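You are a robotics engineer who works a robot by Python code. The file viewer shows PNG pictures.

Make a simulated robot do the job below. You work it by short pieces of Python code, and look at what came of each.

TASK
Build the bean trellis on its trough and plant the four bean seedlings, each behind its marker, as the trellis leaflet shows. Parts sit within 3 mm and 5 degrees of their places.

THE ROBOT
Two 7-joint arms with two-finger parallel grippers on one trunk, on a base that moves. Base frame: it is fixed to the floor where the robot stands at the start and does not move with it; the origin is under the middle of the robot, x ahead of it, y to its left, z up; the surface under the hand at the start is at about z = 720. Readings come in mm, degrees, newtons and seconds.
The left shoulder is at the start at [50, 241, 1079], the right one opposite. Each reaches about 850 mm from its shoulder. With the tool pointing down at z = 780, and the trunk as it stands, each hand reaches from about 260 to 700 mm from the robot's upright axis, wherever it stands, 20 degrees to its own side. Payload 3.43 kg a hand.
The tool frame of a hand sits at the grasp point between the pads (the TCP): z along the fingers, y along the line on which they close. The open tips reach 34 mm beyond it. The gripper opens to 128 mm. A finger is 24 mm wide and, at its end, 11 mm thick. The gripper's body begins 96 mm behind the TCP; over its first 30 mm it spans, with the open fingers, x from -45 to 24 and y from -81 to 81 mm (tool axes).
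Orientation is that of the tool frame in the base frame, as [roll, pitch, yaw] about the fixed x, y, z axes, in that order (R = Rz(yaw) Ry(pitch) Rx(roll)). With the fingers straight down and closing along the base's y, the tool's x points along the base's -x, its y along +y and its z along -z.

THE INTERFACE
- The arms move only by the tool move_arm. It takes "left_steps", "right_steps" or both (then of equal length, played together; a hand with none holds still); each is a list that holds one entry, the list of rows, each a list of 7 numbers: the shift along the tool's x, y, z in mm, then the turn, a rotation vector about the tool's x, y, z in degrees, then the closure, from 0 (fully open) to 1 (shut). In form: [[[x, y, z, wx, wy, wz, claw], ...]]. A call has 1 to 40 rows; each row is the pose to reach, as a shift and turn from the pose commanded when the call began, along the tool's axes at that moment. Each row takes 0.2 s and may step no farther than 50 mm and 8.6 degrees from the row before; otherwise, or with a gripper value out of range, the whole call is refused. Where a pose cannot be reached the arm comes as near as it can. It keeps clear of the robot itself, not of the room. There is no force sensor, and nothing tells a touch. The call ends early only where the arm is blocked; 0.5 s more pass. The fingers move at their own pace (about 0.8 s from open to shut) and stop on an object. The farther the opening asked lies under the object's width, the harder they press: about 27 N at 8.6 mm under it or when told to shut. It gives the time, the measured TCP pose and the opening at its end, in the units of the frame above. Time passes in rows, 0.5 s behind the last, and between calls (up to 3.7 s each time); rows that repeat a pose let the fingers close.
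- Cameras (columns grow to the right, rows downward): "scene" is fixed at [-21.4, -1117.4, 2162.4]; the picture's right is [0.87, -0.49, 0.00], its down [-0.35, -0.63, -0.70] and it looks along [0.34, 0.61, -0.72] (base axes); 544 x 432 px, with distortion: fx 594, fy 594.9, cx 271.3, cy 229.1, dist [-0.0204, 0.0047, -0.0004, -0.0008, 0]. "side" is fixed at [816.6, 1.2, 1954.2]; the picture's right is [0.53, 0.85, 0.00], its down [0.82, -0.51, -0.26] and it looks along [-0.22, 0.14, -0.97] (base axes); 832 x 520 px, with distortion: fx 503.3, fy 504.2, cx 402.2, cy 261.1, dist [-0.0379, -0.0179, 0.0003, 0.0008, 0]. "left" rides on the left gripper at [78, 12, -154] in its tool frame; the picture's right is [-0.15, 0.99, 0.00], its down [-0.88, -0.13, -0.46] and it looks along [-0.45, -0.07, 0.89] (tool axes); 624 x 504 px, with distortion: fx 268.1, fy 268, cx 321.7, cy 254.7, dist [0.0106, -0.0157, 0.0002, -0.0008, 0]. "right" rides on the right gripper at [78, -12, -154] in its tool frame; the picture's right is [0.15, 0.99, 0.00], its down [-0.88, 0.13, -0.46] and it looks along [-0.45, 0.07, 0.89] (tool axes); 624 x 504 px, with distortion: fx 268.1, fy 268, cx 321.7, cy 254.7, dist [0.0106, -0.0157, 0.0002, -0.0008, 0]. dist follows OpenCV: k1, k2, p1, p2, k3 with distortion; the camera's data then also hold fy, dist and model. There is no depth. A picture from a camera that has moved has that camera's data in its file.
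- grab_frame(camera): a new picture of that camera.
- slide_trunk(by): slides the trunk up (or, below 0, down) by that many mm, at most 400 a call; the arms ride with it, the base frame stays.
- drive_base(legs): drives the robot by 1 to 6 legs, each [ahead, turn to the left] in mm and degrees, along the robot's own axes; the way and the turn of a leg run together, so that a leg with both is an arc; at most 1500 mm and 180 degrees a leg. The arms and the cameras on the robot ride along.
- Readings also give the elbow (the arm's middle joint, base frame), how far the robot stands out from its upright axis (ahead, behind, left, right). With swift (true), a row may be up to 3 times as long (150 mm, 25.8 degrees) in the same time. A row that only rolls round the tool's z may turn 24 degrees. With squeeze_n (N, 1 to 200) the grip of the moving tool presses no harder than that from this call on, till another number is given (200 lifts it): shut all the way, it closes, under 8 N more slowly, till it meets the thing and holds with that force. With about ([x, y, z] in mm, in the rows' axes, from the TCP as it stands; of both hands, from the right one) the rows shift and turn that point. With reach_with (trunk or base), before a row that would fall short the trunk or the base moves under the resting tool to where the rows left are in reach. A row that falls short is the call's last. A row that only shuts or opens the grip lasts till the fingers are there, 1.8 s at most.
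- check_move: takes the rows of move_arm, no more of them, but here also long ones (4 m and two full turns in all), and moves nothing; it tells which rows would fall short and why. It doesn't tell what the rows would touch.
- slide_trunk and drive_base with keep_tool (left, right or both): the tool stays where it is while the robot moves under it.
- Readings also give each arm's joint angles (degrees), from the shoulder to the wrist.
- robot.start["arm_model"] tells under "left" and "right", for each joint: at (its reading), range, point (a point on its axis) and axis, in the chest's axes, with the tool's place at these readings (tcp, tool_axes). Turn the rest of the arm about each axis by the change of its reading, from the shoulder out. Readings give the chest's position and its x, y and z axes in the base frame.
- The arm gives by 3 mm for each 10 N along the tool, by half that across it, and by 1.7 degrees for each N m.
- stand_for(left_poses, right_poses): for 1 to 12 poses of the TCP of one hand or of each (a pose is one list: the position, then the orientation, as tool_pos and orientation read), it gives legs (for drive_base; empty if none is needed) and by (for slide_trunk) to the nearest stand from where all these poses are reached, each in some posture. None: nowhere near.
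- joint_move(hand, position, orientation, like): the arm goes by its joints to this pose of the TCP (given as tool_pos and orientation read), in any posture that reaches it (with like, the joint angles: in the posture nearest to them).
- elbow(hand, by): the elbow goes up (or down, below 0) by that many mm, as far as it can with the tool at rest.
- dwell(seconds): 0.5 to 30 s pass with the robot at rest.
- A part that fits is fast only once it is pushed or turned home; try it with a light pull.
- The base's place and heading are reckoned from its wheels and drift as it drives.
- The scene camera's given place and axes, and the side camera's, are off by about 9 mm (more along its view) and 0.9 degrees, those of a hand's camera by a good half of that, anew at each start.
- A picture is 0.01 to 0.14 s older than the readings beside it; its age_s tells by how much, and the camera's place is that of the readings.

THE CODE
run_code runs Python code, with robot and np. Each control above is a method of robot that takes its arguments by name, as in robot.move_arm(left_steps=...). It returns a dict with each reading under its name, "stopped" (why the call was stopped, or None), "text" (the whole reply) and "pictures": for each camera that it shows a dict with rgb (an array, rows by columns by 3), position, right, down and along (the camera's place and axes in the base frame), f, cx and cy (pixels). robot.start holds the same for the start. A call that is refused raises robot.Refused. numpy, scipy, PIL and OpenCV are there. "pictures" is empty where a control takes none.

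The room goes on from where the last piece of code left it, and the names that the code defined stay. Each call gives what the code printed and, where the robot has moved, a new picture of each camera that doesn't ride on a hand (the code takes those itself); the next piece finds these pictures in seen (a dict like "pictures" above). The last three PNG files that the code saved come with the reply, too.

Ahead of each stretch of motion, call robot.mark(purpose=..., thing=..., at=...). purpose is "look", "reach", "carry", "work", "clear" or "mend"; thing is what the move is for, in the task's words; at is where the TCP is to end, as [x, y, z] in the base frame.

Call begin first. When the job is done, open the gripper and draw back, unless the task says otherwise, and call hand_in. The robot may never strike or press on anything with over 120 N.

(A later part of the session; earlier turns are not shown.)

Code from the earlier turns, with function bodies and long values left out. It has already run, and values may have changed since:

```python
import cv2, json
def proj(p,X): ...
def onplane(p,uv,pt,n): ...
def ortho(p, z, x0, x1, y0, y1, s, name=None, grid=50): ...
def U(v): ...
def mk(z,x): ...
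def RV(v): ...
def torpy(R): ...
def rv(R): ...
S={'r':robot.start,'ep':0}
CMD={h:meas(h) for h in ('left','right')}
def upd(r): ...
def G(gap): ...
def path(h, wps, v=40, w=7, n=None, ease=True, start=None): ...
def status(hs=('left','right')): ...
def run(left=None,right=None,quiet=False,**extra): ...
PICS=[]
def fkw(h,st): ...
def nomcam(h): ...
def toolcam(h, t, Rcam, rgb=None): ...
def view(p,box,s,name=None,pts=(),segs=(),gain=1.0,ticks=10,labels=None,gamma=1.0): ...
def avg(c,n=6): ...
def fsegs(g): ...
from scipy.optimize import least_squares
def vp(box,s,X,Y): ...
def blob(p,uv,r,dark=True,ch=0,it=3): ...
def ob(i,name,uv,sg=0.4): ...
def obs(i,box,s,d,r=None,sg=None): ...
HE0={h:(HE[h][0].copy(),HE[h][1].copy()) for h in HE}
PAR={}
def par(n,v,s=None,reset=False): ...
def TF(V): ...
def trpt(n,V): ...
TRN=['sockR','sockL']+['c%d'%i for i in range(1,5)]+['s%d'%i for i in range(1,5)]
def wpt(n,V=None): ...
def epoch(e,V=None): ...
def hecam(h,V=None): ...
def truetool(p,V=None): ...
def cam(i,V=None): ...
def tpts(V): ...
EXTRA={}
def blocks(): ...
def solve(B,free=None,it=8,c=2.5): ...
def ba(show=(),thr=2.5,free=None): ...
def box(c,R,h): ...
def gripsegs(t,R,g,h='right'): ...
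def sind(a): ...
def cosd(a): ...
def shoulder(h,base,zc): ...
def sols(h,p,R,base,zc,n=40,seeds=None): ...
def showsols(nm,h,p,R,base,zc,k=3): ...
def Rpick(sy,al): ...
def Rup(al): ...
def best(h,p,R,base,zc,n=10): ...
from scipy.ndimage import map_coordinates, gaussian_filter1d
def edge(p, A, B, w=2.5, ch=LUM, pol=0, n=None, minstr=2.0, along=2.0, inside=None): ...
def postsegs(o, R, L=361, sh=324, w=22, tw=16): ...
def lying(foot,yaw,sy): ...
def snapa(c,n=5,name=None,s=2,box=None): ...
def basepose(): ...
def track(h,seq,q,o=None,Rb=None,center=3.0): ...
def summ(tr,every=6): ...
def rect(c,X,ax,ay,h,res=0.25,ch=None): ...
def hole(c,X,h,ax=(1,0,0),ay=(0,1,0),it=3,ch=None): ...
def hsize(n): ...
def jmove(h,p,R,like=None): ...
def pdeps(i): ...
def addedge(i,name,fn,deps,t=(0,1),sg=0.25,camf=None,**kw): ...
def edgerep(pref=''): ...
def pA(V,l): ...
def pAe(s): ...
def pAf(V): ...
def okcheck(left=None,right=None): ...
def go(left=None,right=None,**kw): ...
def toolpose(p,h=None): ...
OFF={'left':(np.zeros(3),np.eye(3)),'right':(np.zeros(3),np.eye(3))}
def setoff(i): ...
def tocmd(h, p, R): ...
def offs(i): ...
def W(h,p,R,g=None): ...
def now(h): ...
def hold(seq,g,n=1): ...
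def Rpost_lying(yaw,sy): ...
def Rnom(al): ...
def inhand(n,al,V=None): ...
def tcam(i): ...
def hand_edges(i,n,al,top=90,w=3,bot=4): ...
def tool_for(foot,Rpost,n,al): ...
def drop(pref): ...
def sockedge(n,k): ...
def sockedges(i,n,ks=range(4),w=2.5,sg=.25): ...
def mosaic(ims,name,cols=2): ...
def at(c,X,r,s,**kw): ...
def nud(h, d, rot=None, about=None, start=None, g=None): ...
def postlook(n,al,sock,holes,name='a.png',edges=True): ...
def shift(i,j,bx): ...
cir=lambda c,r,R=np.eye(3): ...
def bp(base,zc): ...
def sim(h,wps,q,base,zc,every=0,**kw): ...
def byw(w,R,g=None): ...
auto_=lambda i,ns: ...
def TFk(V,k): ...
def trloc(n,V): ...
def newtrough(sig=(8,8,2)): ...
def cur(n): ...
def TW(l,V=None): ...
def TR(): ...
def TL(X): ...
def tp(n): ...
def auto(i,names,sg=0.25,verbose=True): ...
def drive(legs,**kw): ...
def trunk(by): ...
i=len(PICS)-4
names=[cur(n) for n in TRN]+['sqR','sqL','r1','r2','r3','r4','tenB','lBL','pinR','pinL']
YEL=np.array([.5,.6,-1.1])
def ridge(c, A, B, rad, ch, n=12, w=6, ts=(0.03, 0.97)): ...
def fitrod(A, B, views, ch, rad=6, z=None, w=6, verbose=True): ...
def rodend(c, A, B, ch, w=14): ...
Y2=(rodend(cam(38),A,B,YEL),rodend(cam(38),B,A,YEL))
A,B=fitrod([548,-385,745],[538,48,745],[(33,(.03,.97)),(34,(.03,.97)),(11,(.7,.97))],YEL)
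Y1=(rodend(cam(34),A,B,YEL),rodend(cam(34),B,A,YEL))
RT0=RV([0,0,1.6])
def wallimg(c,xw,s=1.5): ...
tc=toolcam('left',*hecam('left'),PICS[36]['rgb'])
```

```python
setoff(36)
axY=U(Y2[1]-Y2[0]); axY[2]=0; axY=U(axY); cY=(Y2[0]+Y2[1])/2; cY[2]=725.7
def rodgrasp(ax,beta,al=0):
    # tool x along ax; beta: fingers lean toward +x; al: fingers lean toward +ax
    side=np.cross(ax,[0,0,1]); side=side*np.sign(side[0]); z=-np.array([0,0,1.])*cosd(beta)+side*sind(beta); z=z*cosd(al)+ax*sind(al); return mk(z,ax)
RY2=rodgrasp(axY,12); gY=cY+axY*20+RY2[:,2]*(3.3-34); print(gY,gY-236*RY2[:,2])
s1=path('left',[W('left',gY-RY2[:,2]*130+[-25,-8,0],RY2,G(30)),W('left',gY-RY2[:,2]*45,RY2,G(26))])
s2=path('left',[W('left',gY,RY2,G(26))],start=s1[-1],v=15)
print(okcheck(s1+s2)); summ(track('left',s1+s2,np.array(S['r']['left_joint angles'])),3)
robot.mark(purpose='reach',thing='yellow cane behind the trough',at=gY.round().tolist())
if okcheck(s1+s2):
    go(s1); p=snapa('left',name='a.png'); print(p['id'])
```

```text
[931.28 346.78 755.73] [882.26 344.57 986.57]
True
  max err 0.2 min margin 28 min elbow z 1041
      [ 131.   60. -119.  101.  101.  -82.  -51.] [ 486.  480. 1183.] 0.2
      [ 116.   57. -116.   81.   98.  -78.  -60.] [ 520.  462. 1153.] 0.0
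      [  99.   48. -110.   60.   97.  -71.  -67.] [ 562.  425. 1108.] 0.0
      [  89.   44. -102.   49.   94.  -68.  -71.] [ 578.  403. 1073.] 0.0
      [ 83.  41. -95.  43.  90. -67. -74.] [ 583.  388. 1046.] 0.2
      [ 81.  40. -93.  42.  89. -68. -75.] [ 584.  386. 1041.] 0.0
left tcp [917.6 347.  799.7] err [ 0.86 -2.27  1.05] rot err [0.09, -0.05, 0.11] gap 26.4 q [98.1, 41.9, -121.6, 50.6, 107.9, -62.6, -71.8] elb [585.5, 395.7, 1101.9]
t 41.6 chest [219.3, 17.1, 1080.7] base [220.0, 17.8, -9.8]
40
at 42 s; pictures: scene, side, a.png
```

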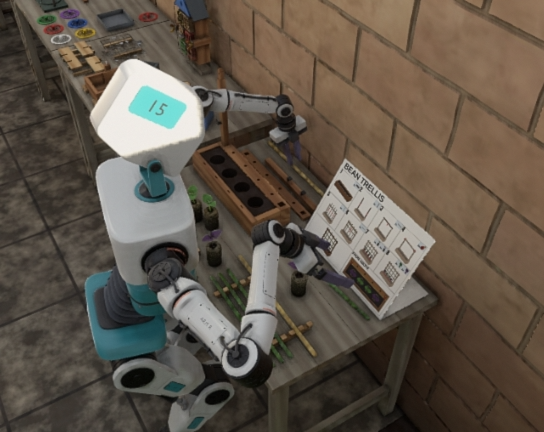

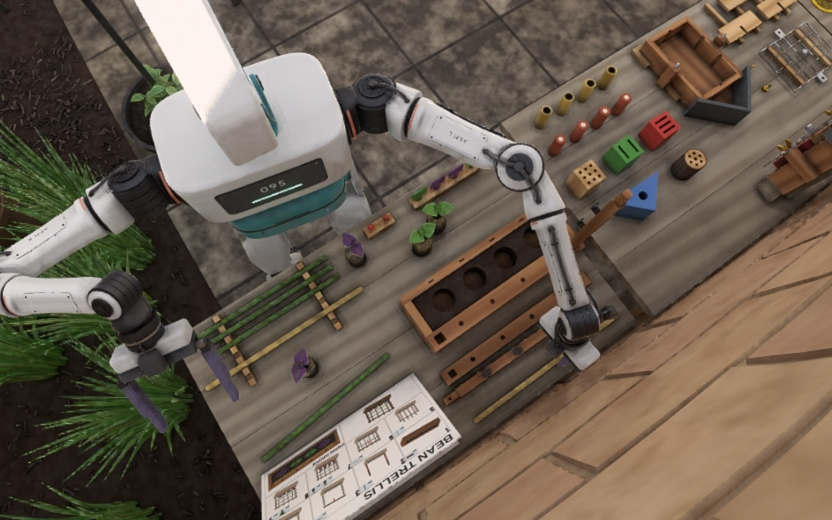

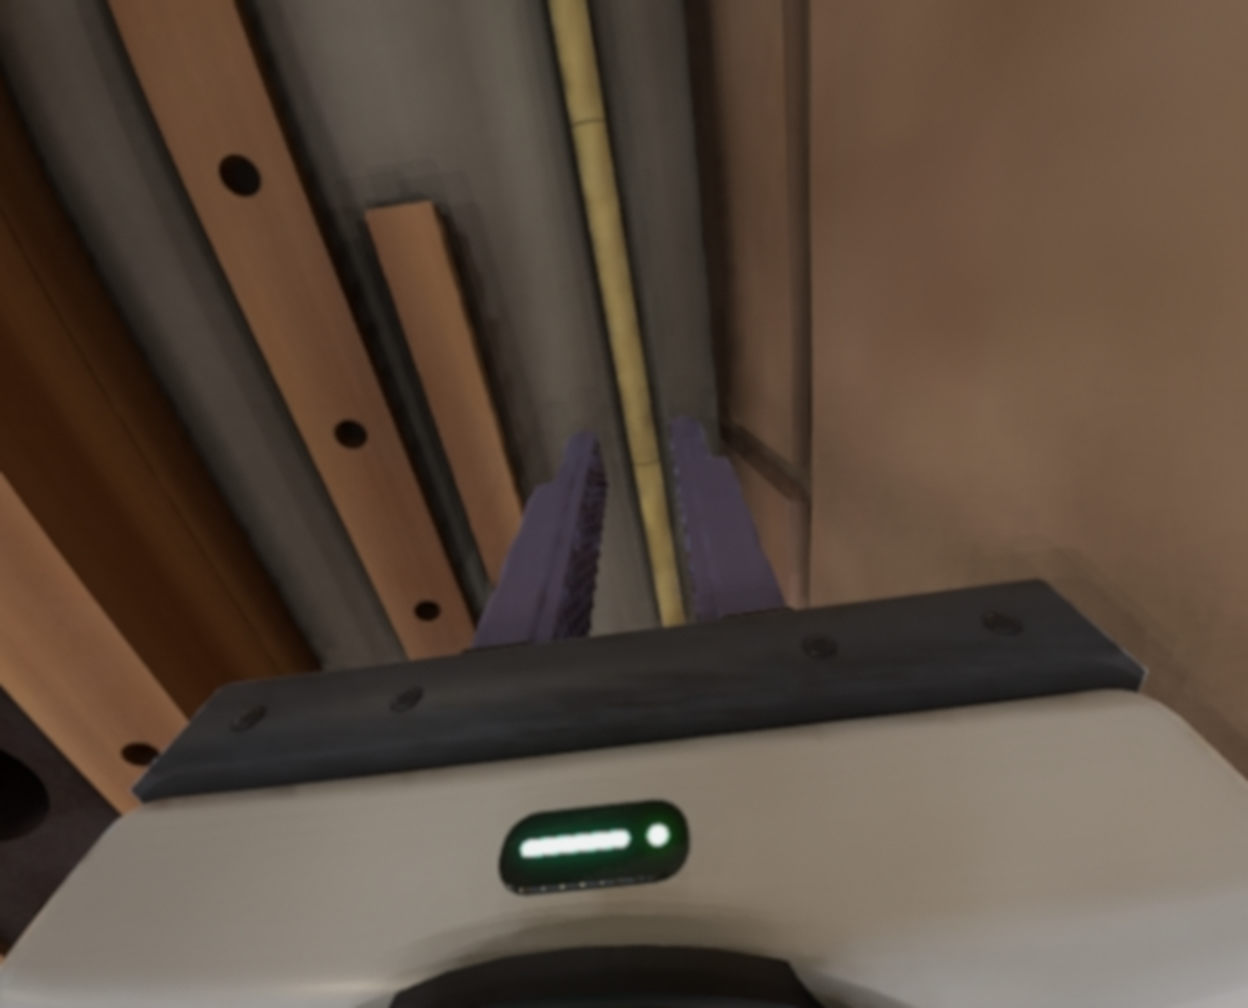

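```python
auto(40,['r2','r3','r4'])
par('pB',[866,440,1.6,741.5],[5,5,2,3])
def pB(V,l):
    x,y,yaw,z=V['pB']; return np.array([x,y,z])+RV([0,0,yaw+180])@np.array(l,float)
def pBe(s): return lambda V:(pB(V,[s*V['pdim'][0]/2,0,0]),pB(V,[s*V['pdim'][0]/2,325,0]))
def pBf(V): return pB(V,[-8,0,0]),pB(V,[8,0,0])
EXTRA['tenB']=(['pB','pdim','p_tenB'],lambda V:(pB(V,[0,V['pdim'][2],-V['pdim'][1]])-V['p_tenB'])/.3)
EXTRA['ptabB']=(['pB','pdim','ztab'],lambda V:np.array([V['pB'][3]-V['pdim'][0]-V['ztab'][0]])/.2)
EXTRA['trtab']=(['tr','ztab'],lambda V:np.array([V['tr'][3]-80-V['ztab'][0]])/.7)
ba(free=['n40','pB'],show=('pB',))
for it in range(2):
    for i,tr_ in ((40,[(.02,.3)]),(38,[(.02,.42),(.85,.98)])):
        for k,t in enumerate(tr_):
            for s in (1,-1): addedge(i,'pB%d%d'%(s,k),pBe(s),['pB','pdim'],t=t,pol=1,ch=np.array([1,0,-.3]),inside=[s,0,0],w=3-it)
        addedge(i,'pBf',pBf,['pB','pdim'],pol=1,ch=np.array([1,0,-.3]),inside=[0,-1,0],w=3-it)
    ba(show=('he_l','tr','ztab','pB','pdim','n40','ep') if it else (),free=None if it else ['pB','n40'])
edgerep('pB')
A,B=fitrod(*Y2,[(36,(.03,.6)),(38,(.03,.97)),(32,(.03,.85)),(40,(.35,.9))],YEL); print(A,B)
Y2=(A,B); setoff(40); print(OFF['left'][0],rv(OFF['left'][1]))
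```

```text
r2 d [ 0.07 -0.3 ] area 110  0.86
   r3 d [-0.08 -0.26] area 114  0.88
   r4 d [-0.28 -0.18] area 116  0.87
rms 0.4 632
pB [865.86 438.55   1.43 741.18] +- [4.63 0.32 0.75 0.17]
rms 0.4 670
rms 0.39 691
he_left [-0.92  1.14 -7.21 -0.43 -0.79  0.71] +- [0.32 0.2  0.37 0.05 0.06 0.04]
tr [743.11 329.43   1.54 799.94 194.88  89.94 120.16] +- [0.38 0.26 0.06 0.37 0.19 0.09 0.19]
trb [ 0.13 -0.04] +- [0.14 0.23]
ztab [719.2] +- [0.5]
pdim [ 22.24   2.7  352.8 ] +- [0.09 0.47 0.44]
ep1 [ 4.04 -0.14 -0.3 ] +- [0.68 0.74 0.11]
pB [862.82 438.62   1.88 741.46] +- [0.56 0.45 0.09 0.51]
n40 [-0.11  0.   -0.25 -0.   -0.01 -0.02] +- [0.55 0.55 0.57 0.1  0.1  0.09]
(40, 'pB10') 14 mean 0.06 sd 0.09
(40, 'pB-10') 14 mean 0.08 sd 0.18
(40, 'pBf') 4 mean 0.02 sd 0.08
(38, 'pB10') 10 mean 0.05 sd 0.20
(38, 'pB-10') 10 mean 0.00 sd 0.05
(38, 'pB11') 3 mean 0.07 sd 0.10
(38, 'pB-11') 3 mean -0.00 sd 0.05
(38, 'pBf') 1 mean -0.06 sd 0.00
   view 36 12 res 0.14 dia 11.8
   view 38 12 res 0.09 dia 11.5
   view 32 12 res 0.08 dia 11.0
   view 40 11 res 0.09 dia 11.8
[948.41 106.47 726.85] [928.27 547.68 727.07]
[ 0.28 -1.87  0.26] [ 0.17 -0.1   0.04]
at 42 s; pictures: none, as the robot has not moved
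```

```python
axY=U(Y2[1]-Y2[0]); axY[2]=0; axY=U(axY); cY=(Y2[0]+Y2[1])/2; cY[2]=726.0
RY2=rodgrasp(axY,12); gY=cY+axY*20+RY2[:,2]*(3.6-34)
go(left=hold(path('left',[W('left',gY,RY2,G(22))],v=14),1.0))
p=snapa('left',3,'a.png'); print(p['id'],toolpose(p)[0]-CMD['left'][0])
```

```text
left tcp [927.4 348.6 757.6] err [ 0.87 -1.89  2.12] rot err [0.07, -0.1, 0.23] gap 10.2 q [90.5, 37.9, -118.6, 41.3, 109.4, -60.4, -76.3] elb [592.5, 373.5, 1073.4]
t 43.6 chest [218.9, 17.0, 1080.7] base [220.0, 17.8, -9.8]
41 [ 0.81 -1.59  2.17]
at 44 s; pictures: scene, side, a.png
```

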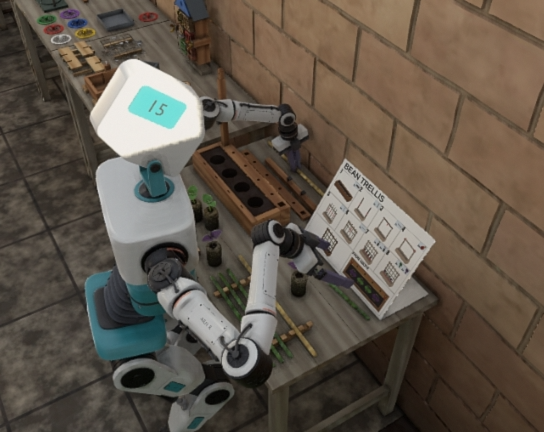

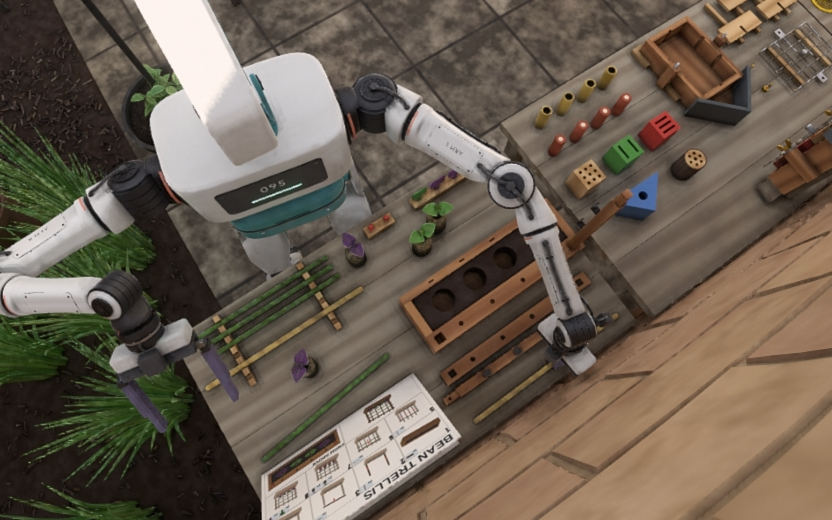

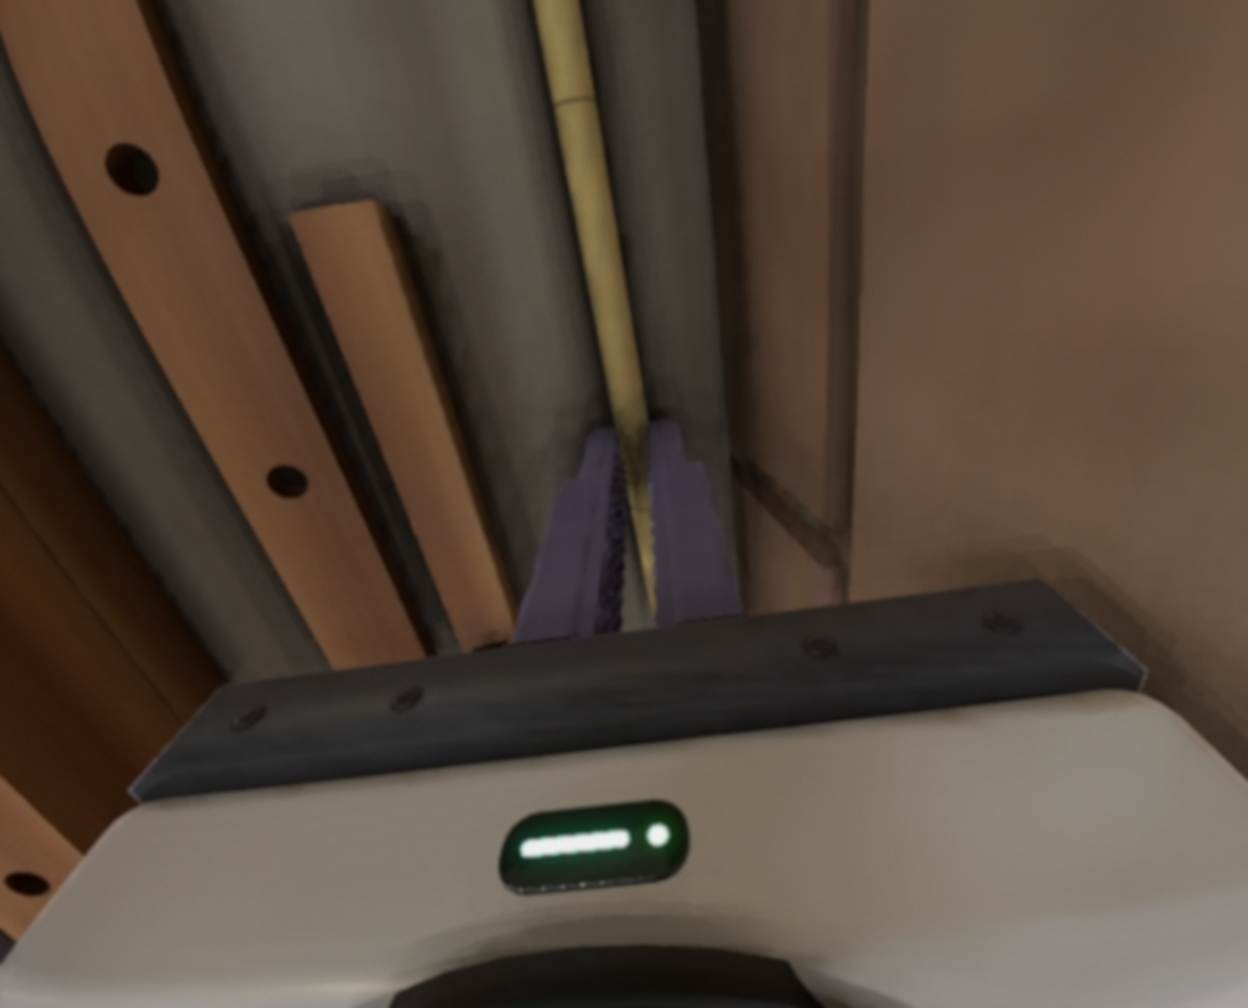

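```python
robot.mark(purpose='carry',thing='yellow cane to its free slot in the cane rack',at=[574,-113,770])
t,R=now('left')
go(left=path('left',[W('left',t+[-14,0,42],R)],v=15))
p=snapa('left',3,'a.png'); print(p['id'],shift(41,p['id'],(275,42,300,60)))
tc=toolcam('left',*hecam('left'),p['rgb'])
A,B=fitrod([25,0,31],[120,0,31],[(tc,(.03,.97))],YEL); print(A,B)
```

```text
left tcp [914.2 348.4 798. ] err [ 1.66 -2.01  0.52] rot err [0.07, -0.0, 0.13] gap 10.2 q [99.3, 42.4, -123.4, 52.0, 109.0, -62.2, -71.5] elb [580.9, 398.6, 1104.2]
t 44.9 chest [220.7, 16.2, 1077.0] base [220.0, 17.8, -9.8]
42 (np.float64(-0.75), np.float64(0.25), 0.95)
   view None 12 res 0.07 dia 12.1
[25.    0.05 30.97] [120.    -0.09  31.04]
at 45 s; pictures: scene, side, a.png
```

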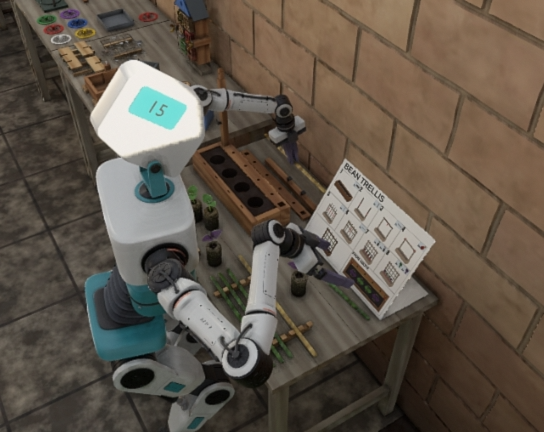

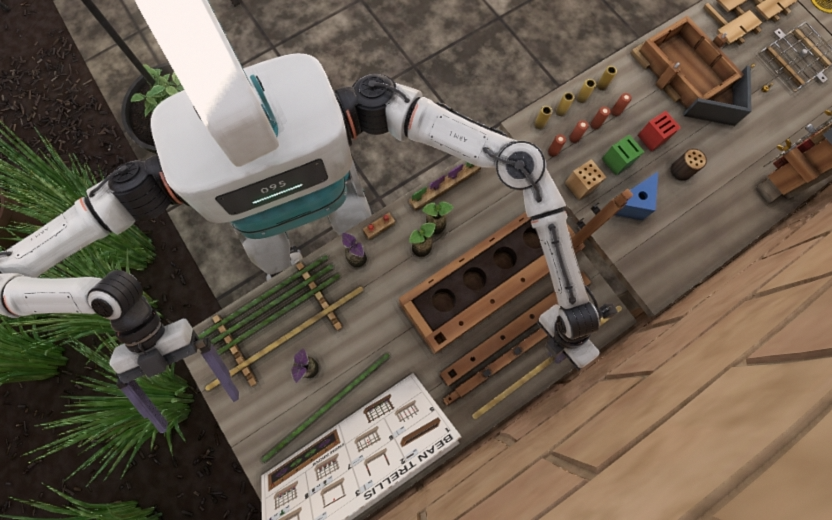

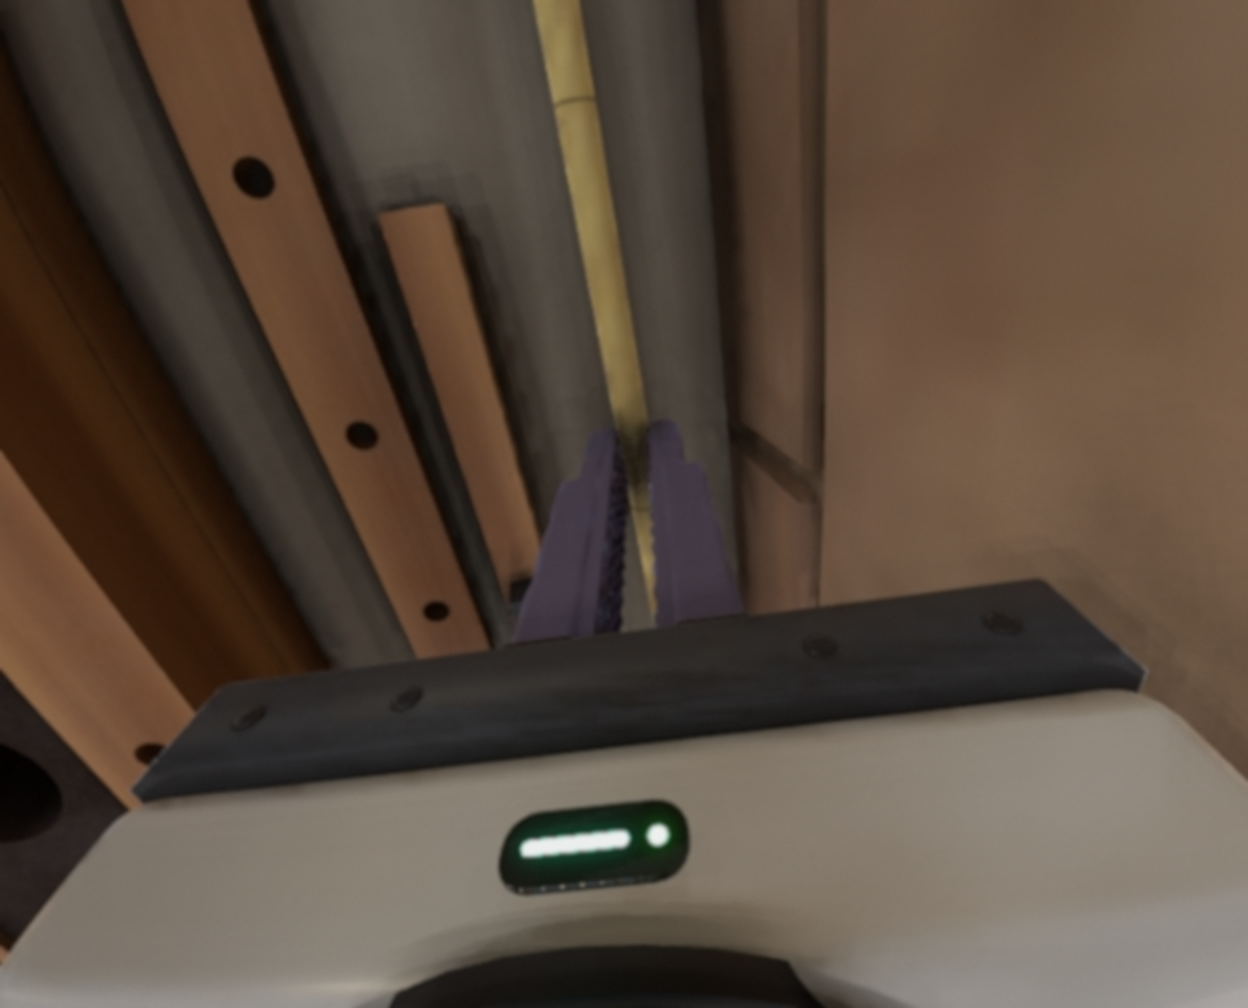

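```python
ax1=U(Y1[1]-Y1[0]); ax1[2]=0; ax1=U(ax1); sd1=np.cross(ax1,[0,0,1])
def onY1(y,dx,z): X=Y1[0]+ax1*(y-Y1[0][1])/ax1[1]+sd1*dx; X[2]=z; return X
Rr=rodgrasp(ax1,0)
def C(c,R,g=None,e=32): return W('left',np.array(c,float)-e*R[:,2],R,g)
s=path('left',[C([865,340,885],rodgrasp(axY,14)),C([800,262,905],rodgrasp(ax1,12)),C([700,130,900],rodgrasp(ax1,6)),C([590,-85,885],Rr),C(onY1(-108,30,775),Rr)],v=36)
print(len(s)); summ(track('left',s,np.array(S['r']['left_joint angles'])),4)
go(s); p=snapa('left',name='a.png'); print(p['id']); snapa('side',4)
```

```text
22
  max err 0.2 min margin 25 min elbow z 1103
      [ 103.   46. -122.   58.  106.  -65.  -69.] [ 568.  415. 1119.] 0.0
      [ 117.   59. -114.   84.   96.  -79.  -55.] [ 515.  469. 1149.] 0.0
      [ 115.   54. -106.  104.   98.  -86.  -30.] [ 531.  449. 1157.] 0.0
      [ 116.   36. -105.  110.  106.  -84.   -8.] [ 574.  368. 1187.] 0.0
      [ 113.   11. -100.   99.  111.  -81.    6.] [ 598.  234. 1196.] 0.0
      [  99.    3. -102.   96.   98.  -78.   14.] [ 613.  188. 1120.] 0.0
      [  96.    3. -102.   96.   94.  -78.   14.] [ 615.  187. 1103.] 0.0
left tcp [ 574.  -107.4  805.8] err [ 2.03 -2.11 -0.94] rot err [-0.03, -0.1, 0.23] gap 10.2 q [108.4, -2.3, -115.0, 95.0, 108.1, -63.8, 10.8] elb [598.6, 167.2, 1171.1]
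t 49.7 chest [219.9, 16.4, 1078.5] base [220.0, 17.8, -9.8]
43
at 50 s; pictures: scene, side, a.png
```

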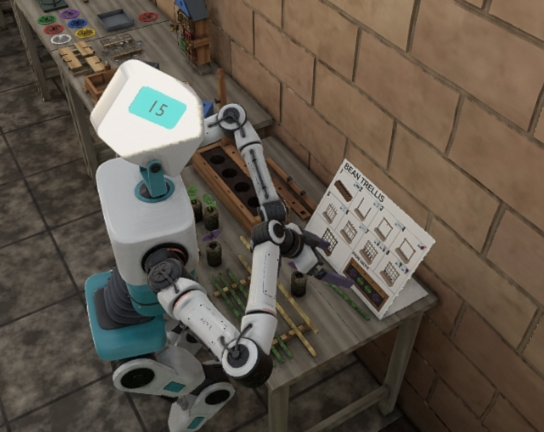

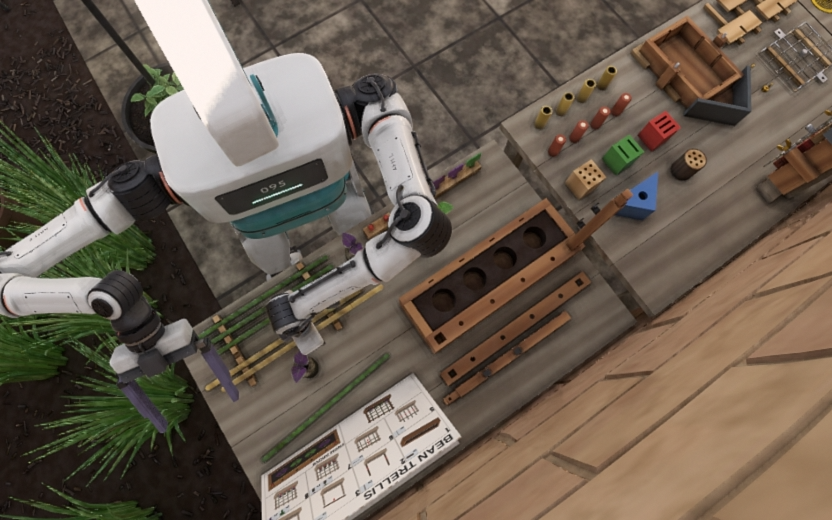

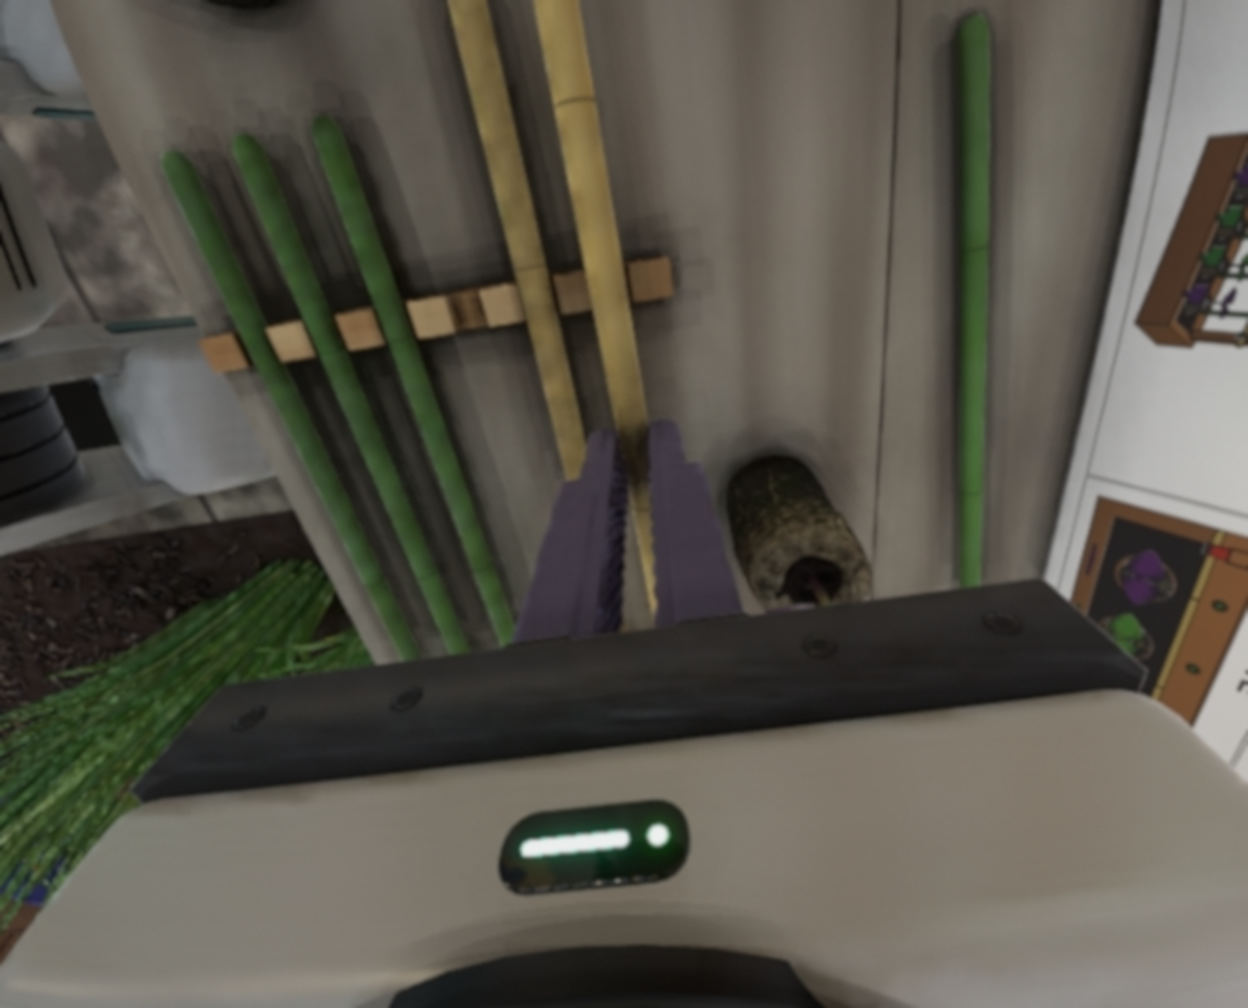

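```python
c43=cam(43); t,R=truetool(PICS[43])
A,B=fitrod(onY1(-110,0,738),onY1(40,0,738),[(c43,(.03,.97))],YEL,z=738); print('Y1 seen offset',(A-Y1[0])@sd1,(B-Y1[0])@sd1)
hA_,hB_=t+R@[-240,0,32],t+R@[200,0,32]; print('held offset',(hA_-Y1[0])@sd1,(hB_-Y1[0])@sd1,hA_,hB_)
A,B=fitrod(hA_,hB_,[(44,(.03,.35)),(44,(.88,.98)),(43,(.62,.82))],YEL,w=2.5); print('held seen',(A-Y1[0])@sd1,(B-Y1[0])@sd1,A,B)
sg=[[onY1(-300,30+d,742),onY1(0,30+d,742)] for d in (-6.5,6.5)]
mosaic([at(c43,onY1(-50,20,742),45,8,segs=sg),at(cam(34),onY1(-287,20,742),20,18,segs=sg)],'a.png')
```

```text
view 43 12 res 0.08 dia 12.2
Y1 seen offset -0.1675455103841626 -0.3357316667556162
held offset 31.282250416764604 30.493829361556852 [ 582.24 -348.23  774.98] [569.07  91.57 773.5 ]
   view 44 11 res 0.09 dia 12.3
   view 44 12 res 0.06 dia 12.0
   view 43 12 res 0.07 dia 12.0
held seen 31.35342941854743 30.341450183640998 [ 582.31 -348.22  777.53] [568.92  91.57 773.99]
at 50 s; pictures: a.png
```

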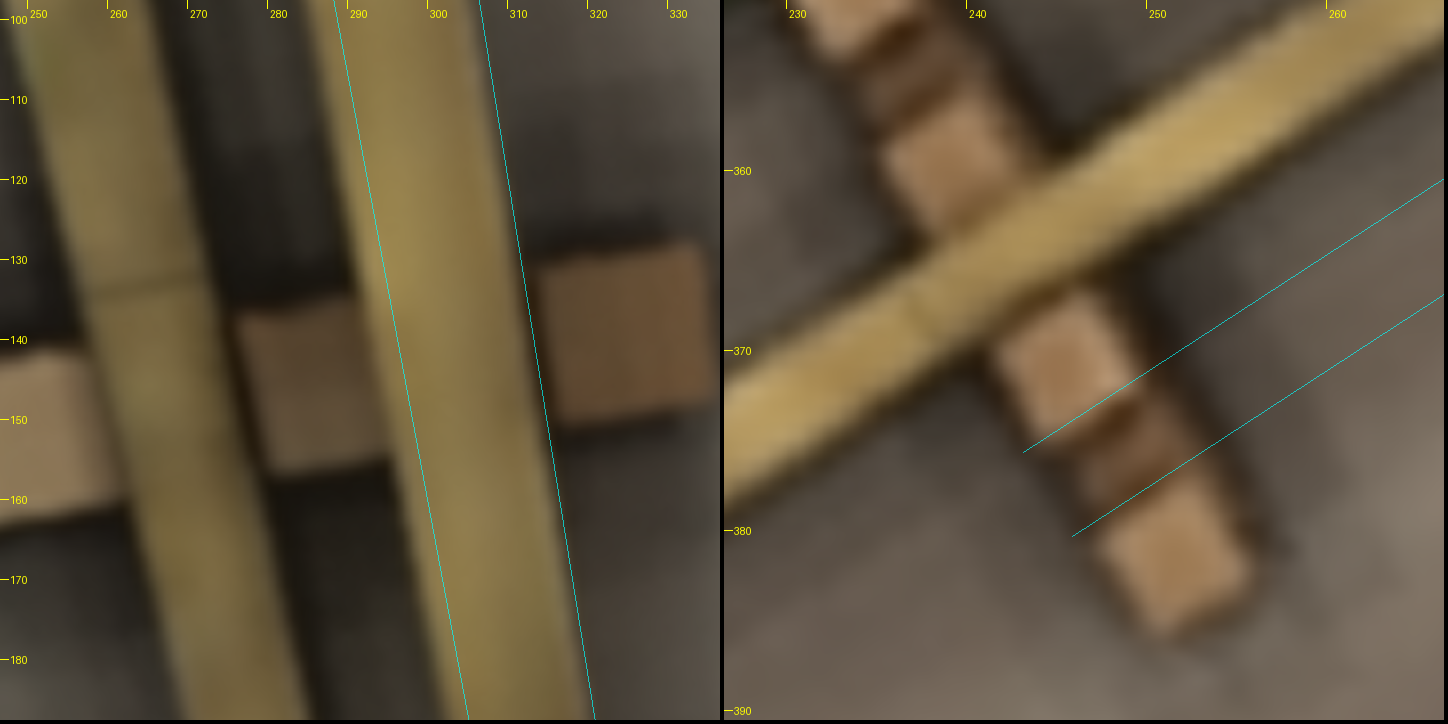

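```python
s=path('left',[nud('left',[-0.5,0,-35.5],rot=[0,0,-0.1])],v=12)
go(hold(s,1.0,1),quiet=True)
def release(h,gap):
    r=run(**{h:[(CMD[h][0],CMD[h][1],G(gap))]},quiet=True); print('gap',S['r'][h+'_finger_gap'],'t',S['r']['clock'])
robot.mark(purpose='clear',thing='yellow cane in the rack',at=(now('left')[0]+[0,0,120]).round().tolist())
release('left',20)
RB=RV([0,0,PAR['pB'][2]])@mk([0,sind(22),-cosd(22)],[0,1,0])
gB=pB(PAR,[0,152,0]); gB[2]=720+3+34*cosd(22)+12*sind(22); print(gB)
t,R=now('left')
s=path('left',[W('left',t+[0,0,50],R,G(20)),W('left',t+[10,15,150],R,G(24)),W('left',[730,170,935],rodgrasp(ax1,6,10),G(32)),W('left',gB+[-10,-15,120],RB,G(32)),W('left',gB+[0,0,50],RB,G(32))],v=38)
s2=path('left',[W('left',gB,RB,G(32))],start=s[-1],v=15)
print(len(s),okcheck(s+s2)); summ(track('left',s+s2,np.array(S['r']['left_joint angles'])),4)
```

```text
gap 19.6 t 51.8
[867.81 286.7  759.02]
20 True
  max err 0.2 min margin 21 min elbow z 1057
      [ 106.   -2. -114.   96.  105.  -64.   12.] [ 602.  168. 1154.] 0.0
      [ 113.    7. -100.   96.  112.  -82.    8.] [ 596.  212. 1196.] 0.0
      [ 119.   25. -108.  105.  111.  -85.   -4.] [ 582.  312. 1214.] 0.0
      [ 120.   40. -115.   99.  102.  -90.  -25.] [ 558.  392. 1195.] 0.0
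      [ 106.   31. -117.   61.   94.  -94.  -52.] [ 599.  341. 1144.] 0.0
      [  93.   31. -110.   54.   85.  -89.  -54.] [ 607.  338. 1086.] 0.0
      [  87.   30. -106.   51.   81.  -87.  -54.] [ 608.  333. 1057.] 0.0
      [  87.   30. -106.   51.   81.  -87.  -54.] [ 608.  333. 1057.] 0.0
at 52 s; pictures: scene, side
```

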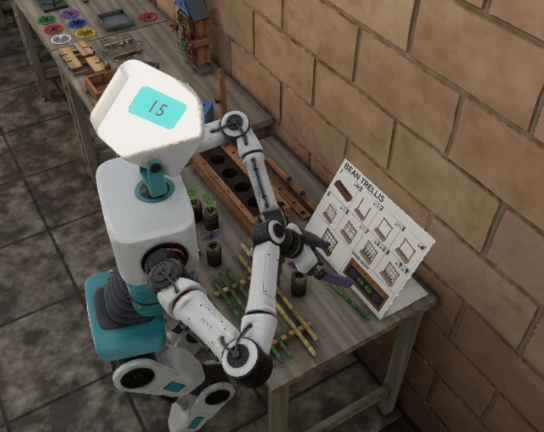

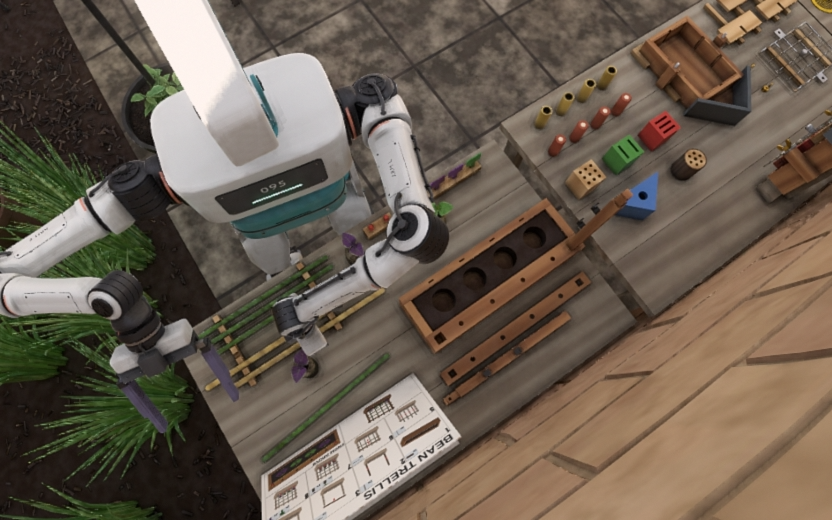

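```python
robot.mark(purpose='reach',thing='rear post',at=gB.round().tolist())
t,R=now('left')
s=path('left',[W('left',t+[0,0,50],R,G(20)),W('left',t+[10,15,150],R,G(24)),W('left',[730,170,935],rodgrasp(ax1,6,10),G(27)),W('left',gB+[-10,-15,120],RB,G(27)),W('left',gB+[0,0,40],RB,G(27))],v=38)
go(s); p=snapa('left',name='a.png'); print(p['id']); snapa('side',4)
```

```text
left tcp [864.5 288.2 799.1] err [ 0.96 -1.89  0.34] rot err [0.17, -0.1, -0.14] gap 26.6 q [97.6, 27.9, -122.7, 53.3, 95.1, -83.6, -54.6] elb [609.2, 326.0, 1105.6]
t 56.5 chest [220.0, 16.2, 1080.1] base [220.0, 17.8, -9.8]
45
at 56 s; pictures: scene, side, a.png
```

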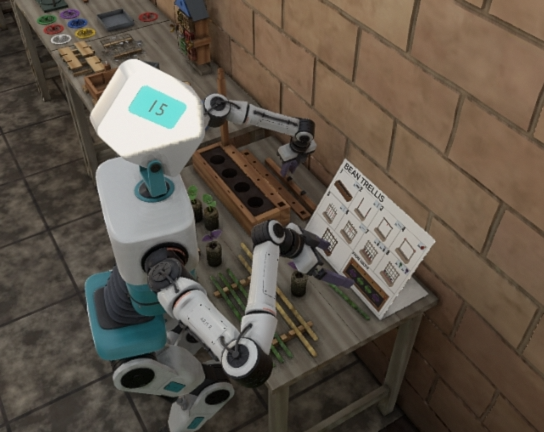

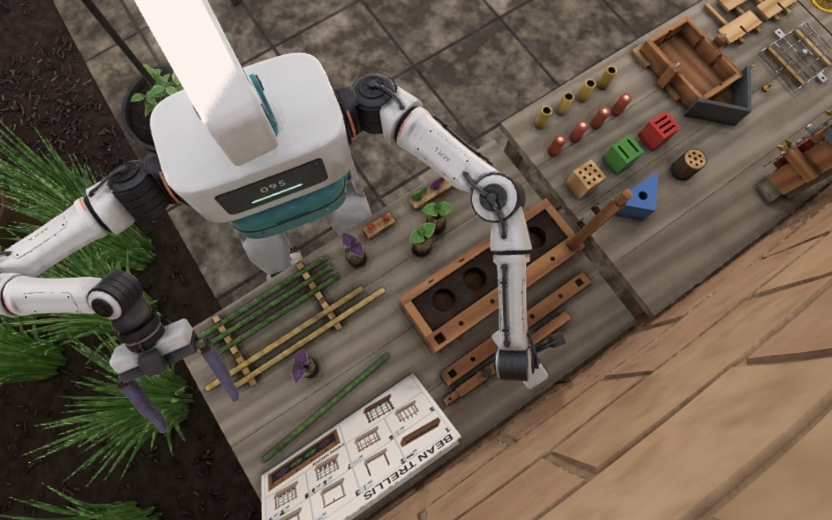

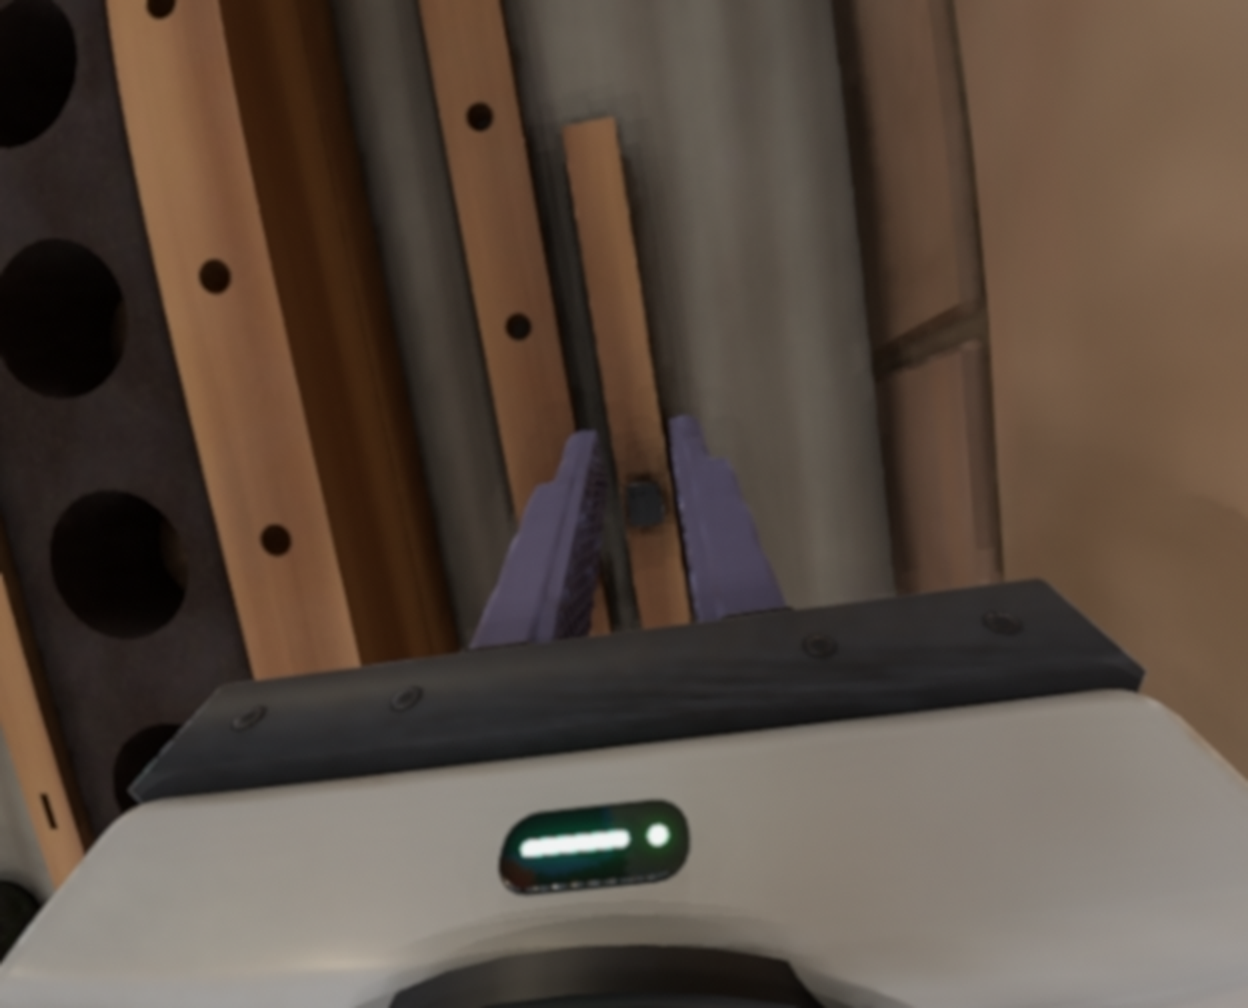

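```python
auto(45,['c2','c3','r3','r4'])
# rail as a rigid part
par('rl',[822.5,319,2.4,732],[5,5,2,5]); par('rdim',[36],[3])
def rl(V,l):
    x,y,yaw,z=V['rl']; return np.array([x,y,z])+RV([0,0,yaw])@np.array(l,float)
RN=dict(sqR=-195,r1=-135,r2=-45,r3=45,r4=135,sqL=195)
EXTRA['rail']=(['rl']+['p_'+n for n in RN],lambda V:np.concatenate([(rl(V,[0,RN[n],0])-V['p_'+n])/.15 for n in RN]))
def rle(s): return lambda V:(rl(V,[s*V['rdim'][0]/2,-220,0]),rl(V,[s*V['rdim'][0]/2,220,0]))
ba(free=['rl','n45'])
for it in range(2):
    for s in (1,-1):
        addedge(45,'pB%d0'%s,pBe(s),['pB','pdim'],t=(.02,.36),pol=1,ch=np.array([1,0,-.3]),inside=[s,0,0],w=3-it)
        for i in (45,40): addedge(i,'rl%d'%s,rle(s),['rl','rdim'],t=(.55,.85),pol=1,ch=np.array([1,0,-.3]),inside=[-s,0,0],w=4-2*it)
    addedge(45,'pBf',pBf,['pB','pdim'],pol=1,ch=np.array([1,0,-.3]),inside=[0,-1,0],w=3-it)
    ba(show=('he_l','tp','ztab','pB','rl','rdim','n45') if it else (),free=None if it else ['pB','n45','rl','rdim'])
edgerep('rl'); setoff(45); print(OFF['left'][0],rv(OFF['left'][1]))
for d in (125,150,175):
    X=pB(PAR,[0,d,0]); Rl=RV([0,0,PAR['rl'][2]]); print('post centre to rail edge',(Rl.T@(X-rl(PAR,[0,0,0])))[0]-PAR['rdim'][0]/2)
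```

```text
c2@1 d [ 0.7  -1.11] area 99  0.82
   c3@1 d [ 0.68 -1.51] area 100  0.85
   r3 d [ 0.36 -1.33] area 113  0.83
   r4 d [ 0.29 -1.39] area 111  0.87
rms 0.44 717
rms 0.43 804
rms 0.37 804
he_left [-0.83  1.17 -7.19 -0.42 -0.8   0.72] +- [0.3  0.19 0.35 0.05 0.06 0.04]
ztab [718.98] +- [0.46]
tp1 [739.6  330.65   2.36] +- [0.4  0.29 0.07]
pB [863.01 438.72   1.85 741.25] +- [0.48 0.39 0.08 0.45]
rl [821.53 318.35   2.37 731.78] +- [0.39 0.33 0.08 0.42]
rdim [34.56] +- [0.15]
n45 [-0.17  0.64  0.47  0.01  0.02 -0.02] +- [0.44 0.45 0.39 0.08 0.09 0.07]
(45, 'rl1') 14 mean 0.05 sd 0.10
(40, 'rl1') 14 mean -0.09 sd 0.07
(45, 'rl-1') 14 mean 0.09 sd 0.07
(40, 'rl-1') 14 mean -0.02 sd 0.07
[ 1.2  -1.05  0.98] [ 0.12 -0.09 -0.21]
post centre to rail edge 28.009556760780317
post centre to rail edge 27.783712825268974
post centre to rail edge 27.557868889757753
at 56 s; pictures: none, as the robot has not moved
```

```python
RB=RV([0,0,PAR['pB'][2]])@mk([0,sind(22),-cosd(22)],[0,1,0])
gB=pB(PAR,[0,152,0]); gB[2]=720+3.5+34*cosd(22)+12*sind(22)
go(left=hold(path('left',[W('left',gB,RB,G(27))],v=14),1.0))
p=snapa('left',5,'a.png'); iB=p['id']; print(iB)
auto(iB,['c2','r3','r4']); ba(free=['n%d'%iB],show=('n',))
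t,R=truetool(p); foot=pB(PAR,[0,0,-11]); Rp=Rpost_lying(PAR['pB'][2],-1); f0=R.T@(foot-t); r0=rv(R.T@Rp@Rnom(22).T); print(f0,r0)
par('hB',[f0[0],0,f0[2],0,r0[1],0],[2,1,.6,.7,.2,.7],reset=True)
for w in (3,2): hand_edges(iB,'hB',22,top=115,w=w); ba(show=('hB',),free=['hB'])
edgerep('hB')
```

```text
left tcp [865.7 287.  760. ] err [ 2.97 -2.08  1.46] rot err [0.02, 0.0, 0.03] gap 21.4 q [92.6, 26.6, -122.1, 50.4, 93.8, -80.6, -53.8] elb [612.8, 318.0, 1082.3]
t 58.0 chest [220.0, 16.2, 1080.1] base [220.0, 17.8, -9.8]
47
   c2@1 d [ 0.82 -0.33] area 100  0.86
   r3 d [ 0.79 -0.57] area 115  0.84
   r4 d [ 0.84 -0.65] area 112  0.88
rms 0.37 810
n47 [-0.62  0.46  0.2   0.03  0.01  0.04] +- [0.2  0.15 0.25 0.07 0.1  0.07]
[130.06   0.59  84.41] [-0.16  0.07  0.24]
rms 0.37 842
hB [129.84   0.66  84.3   -0.05   0.04   0.3 ] +- [0.17 0.22 0.57 0.61 0.2  0.28]
rms 0.37 842
hB [129.84   0.67  84.31  -0.06   0.04   0.3 ] +- [0.17 0.22 0.57 0.61 0.2  0.28]
(47, 'hBe1') 14 mean 0.08 sd 0.17
(47, 'hBe-1') 14 mean 0.07 sd 0.13
(47, 'hBf') 4 mean -0.00 sd 0.04
at 58 s; pictures: scene, side, a.png
```

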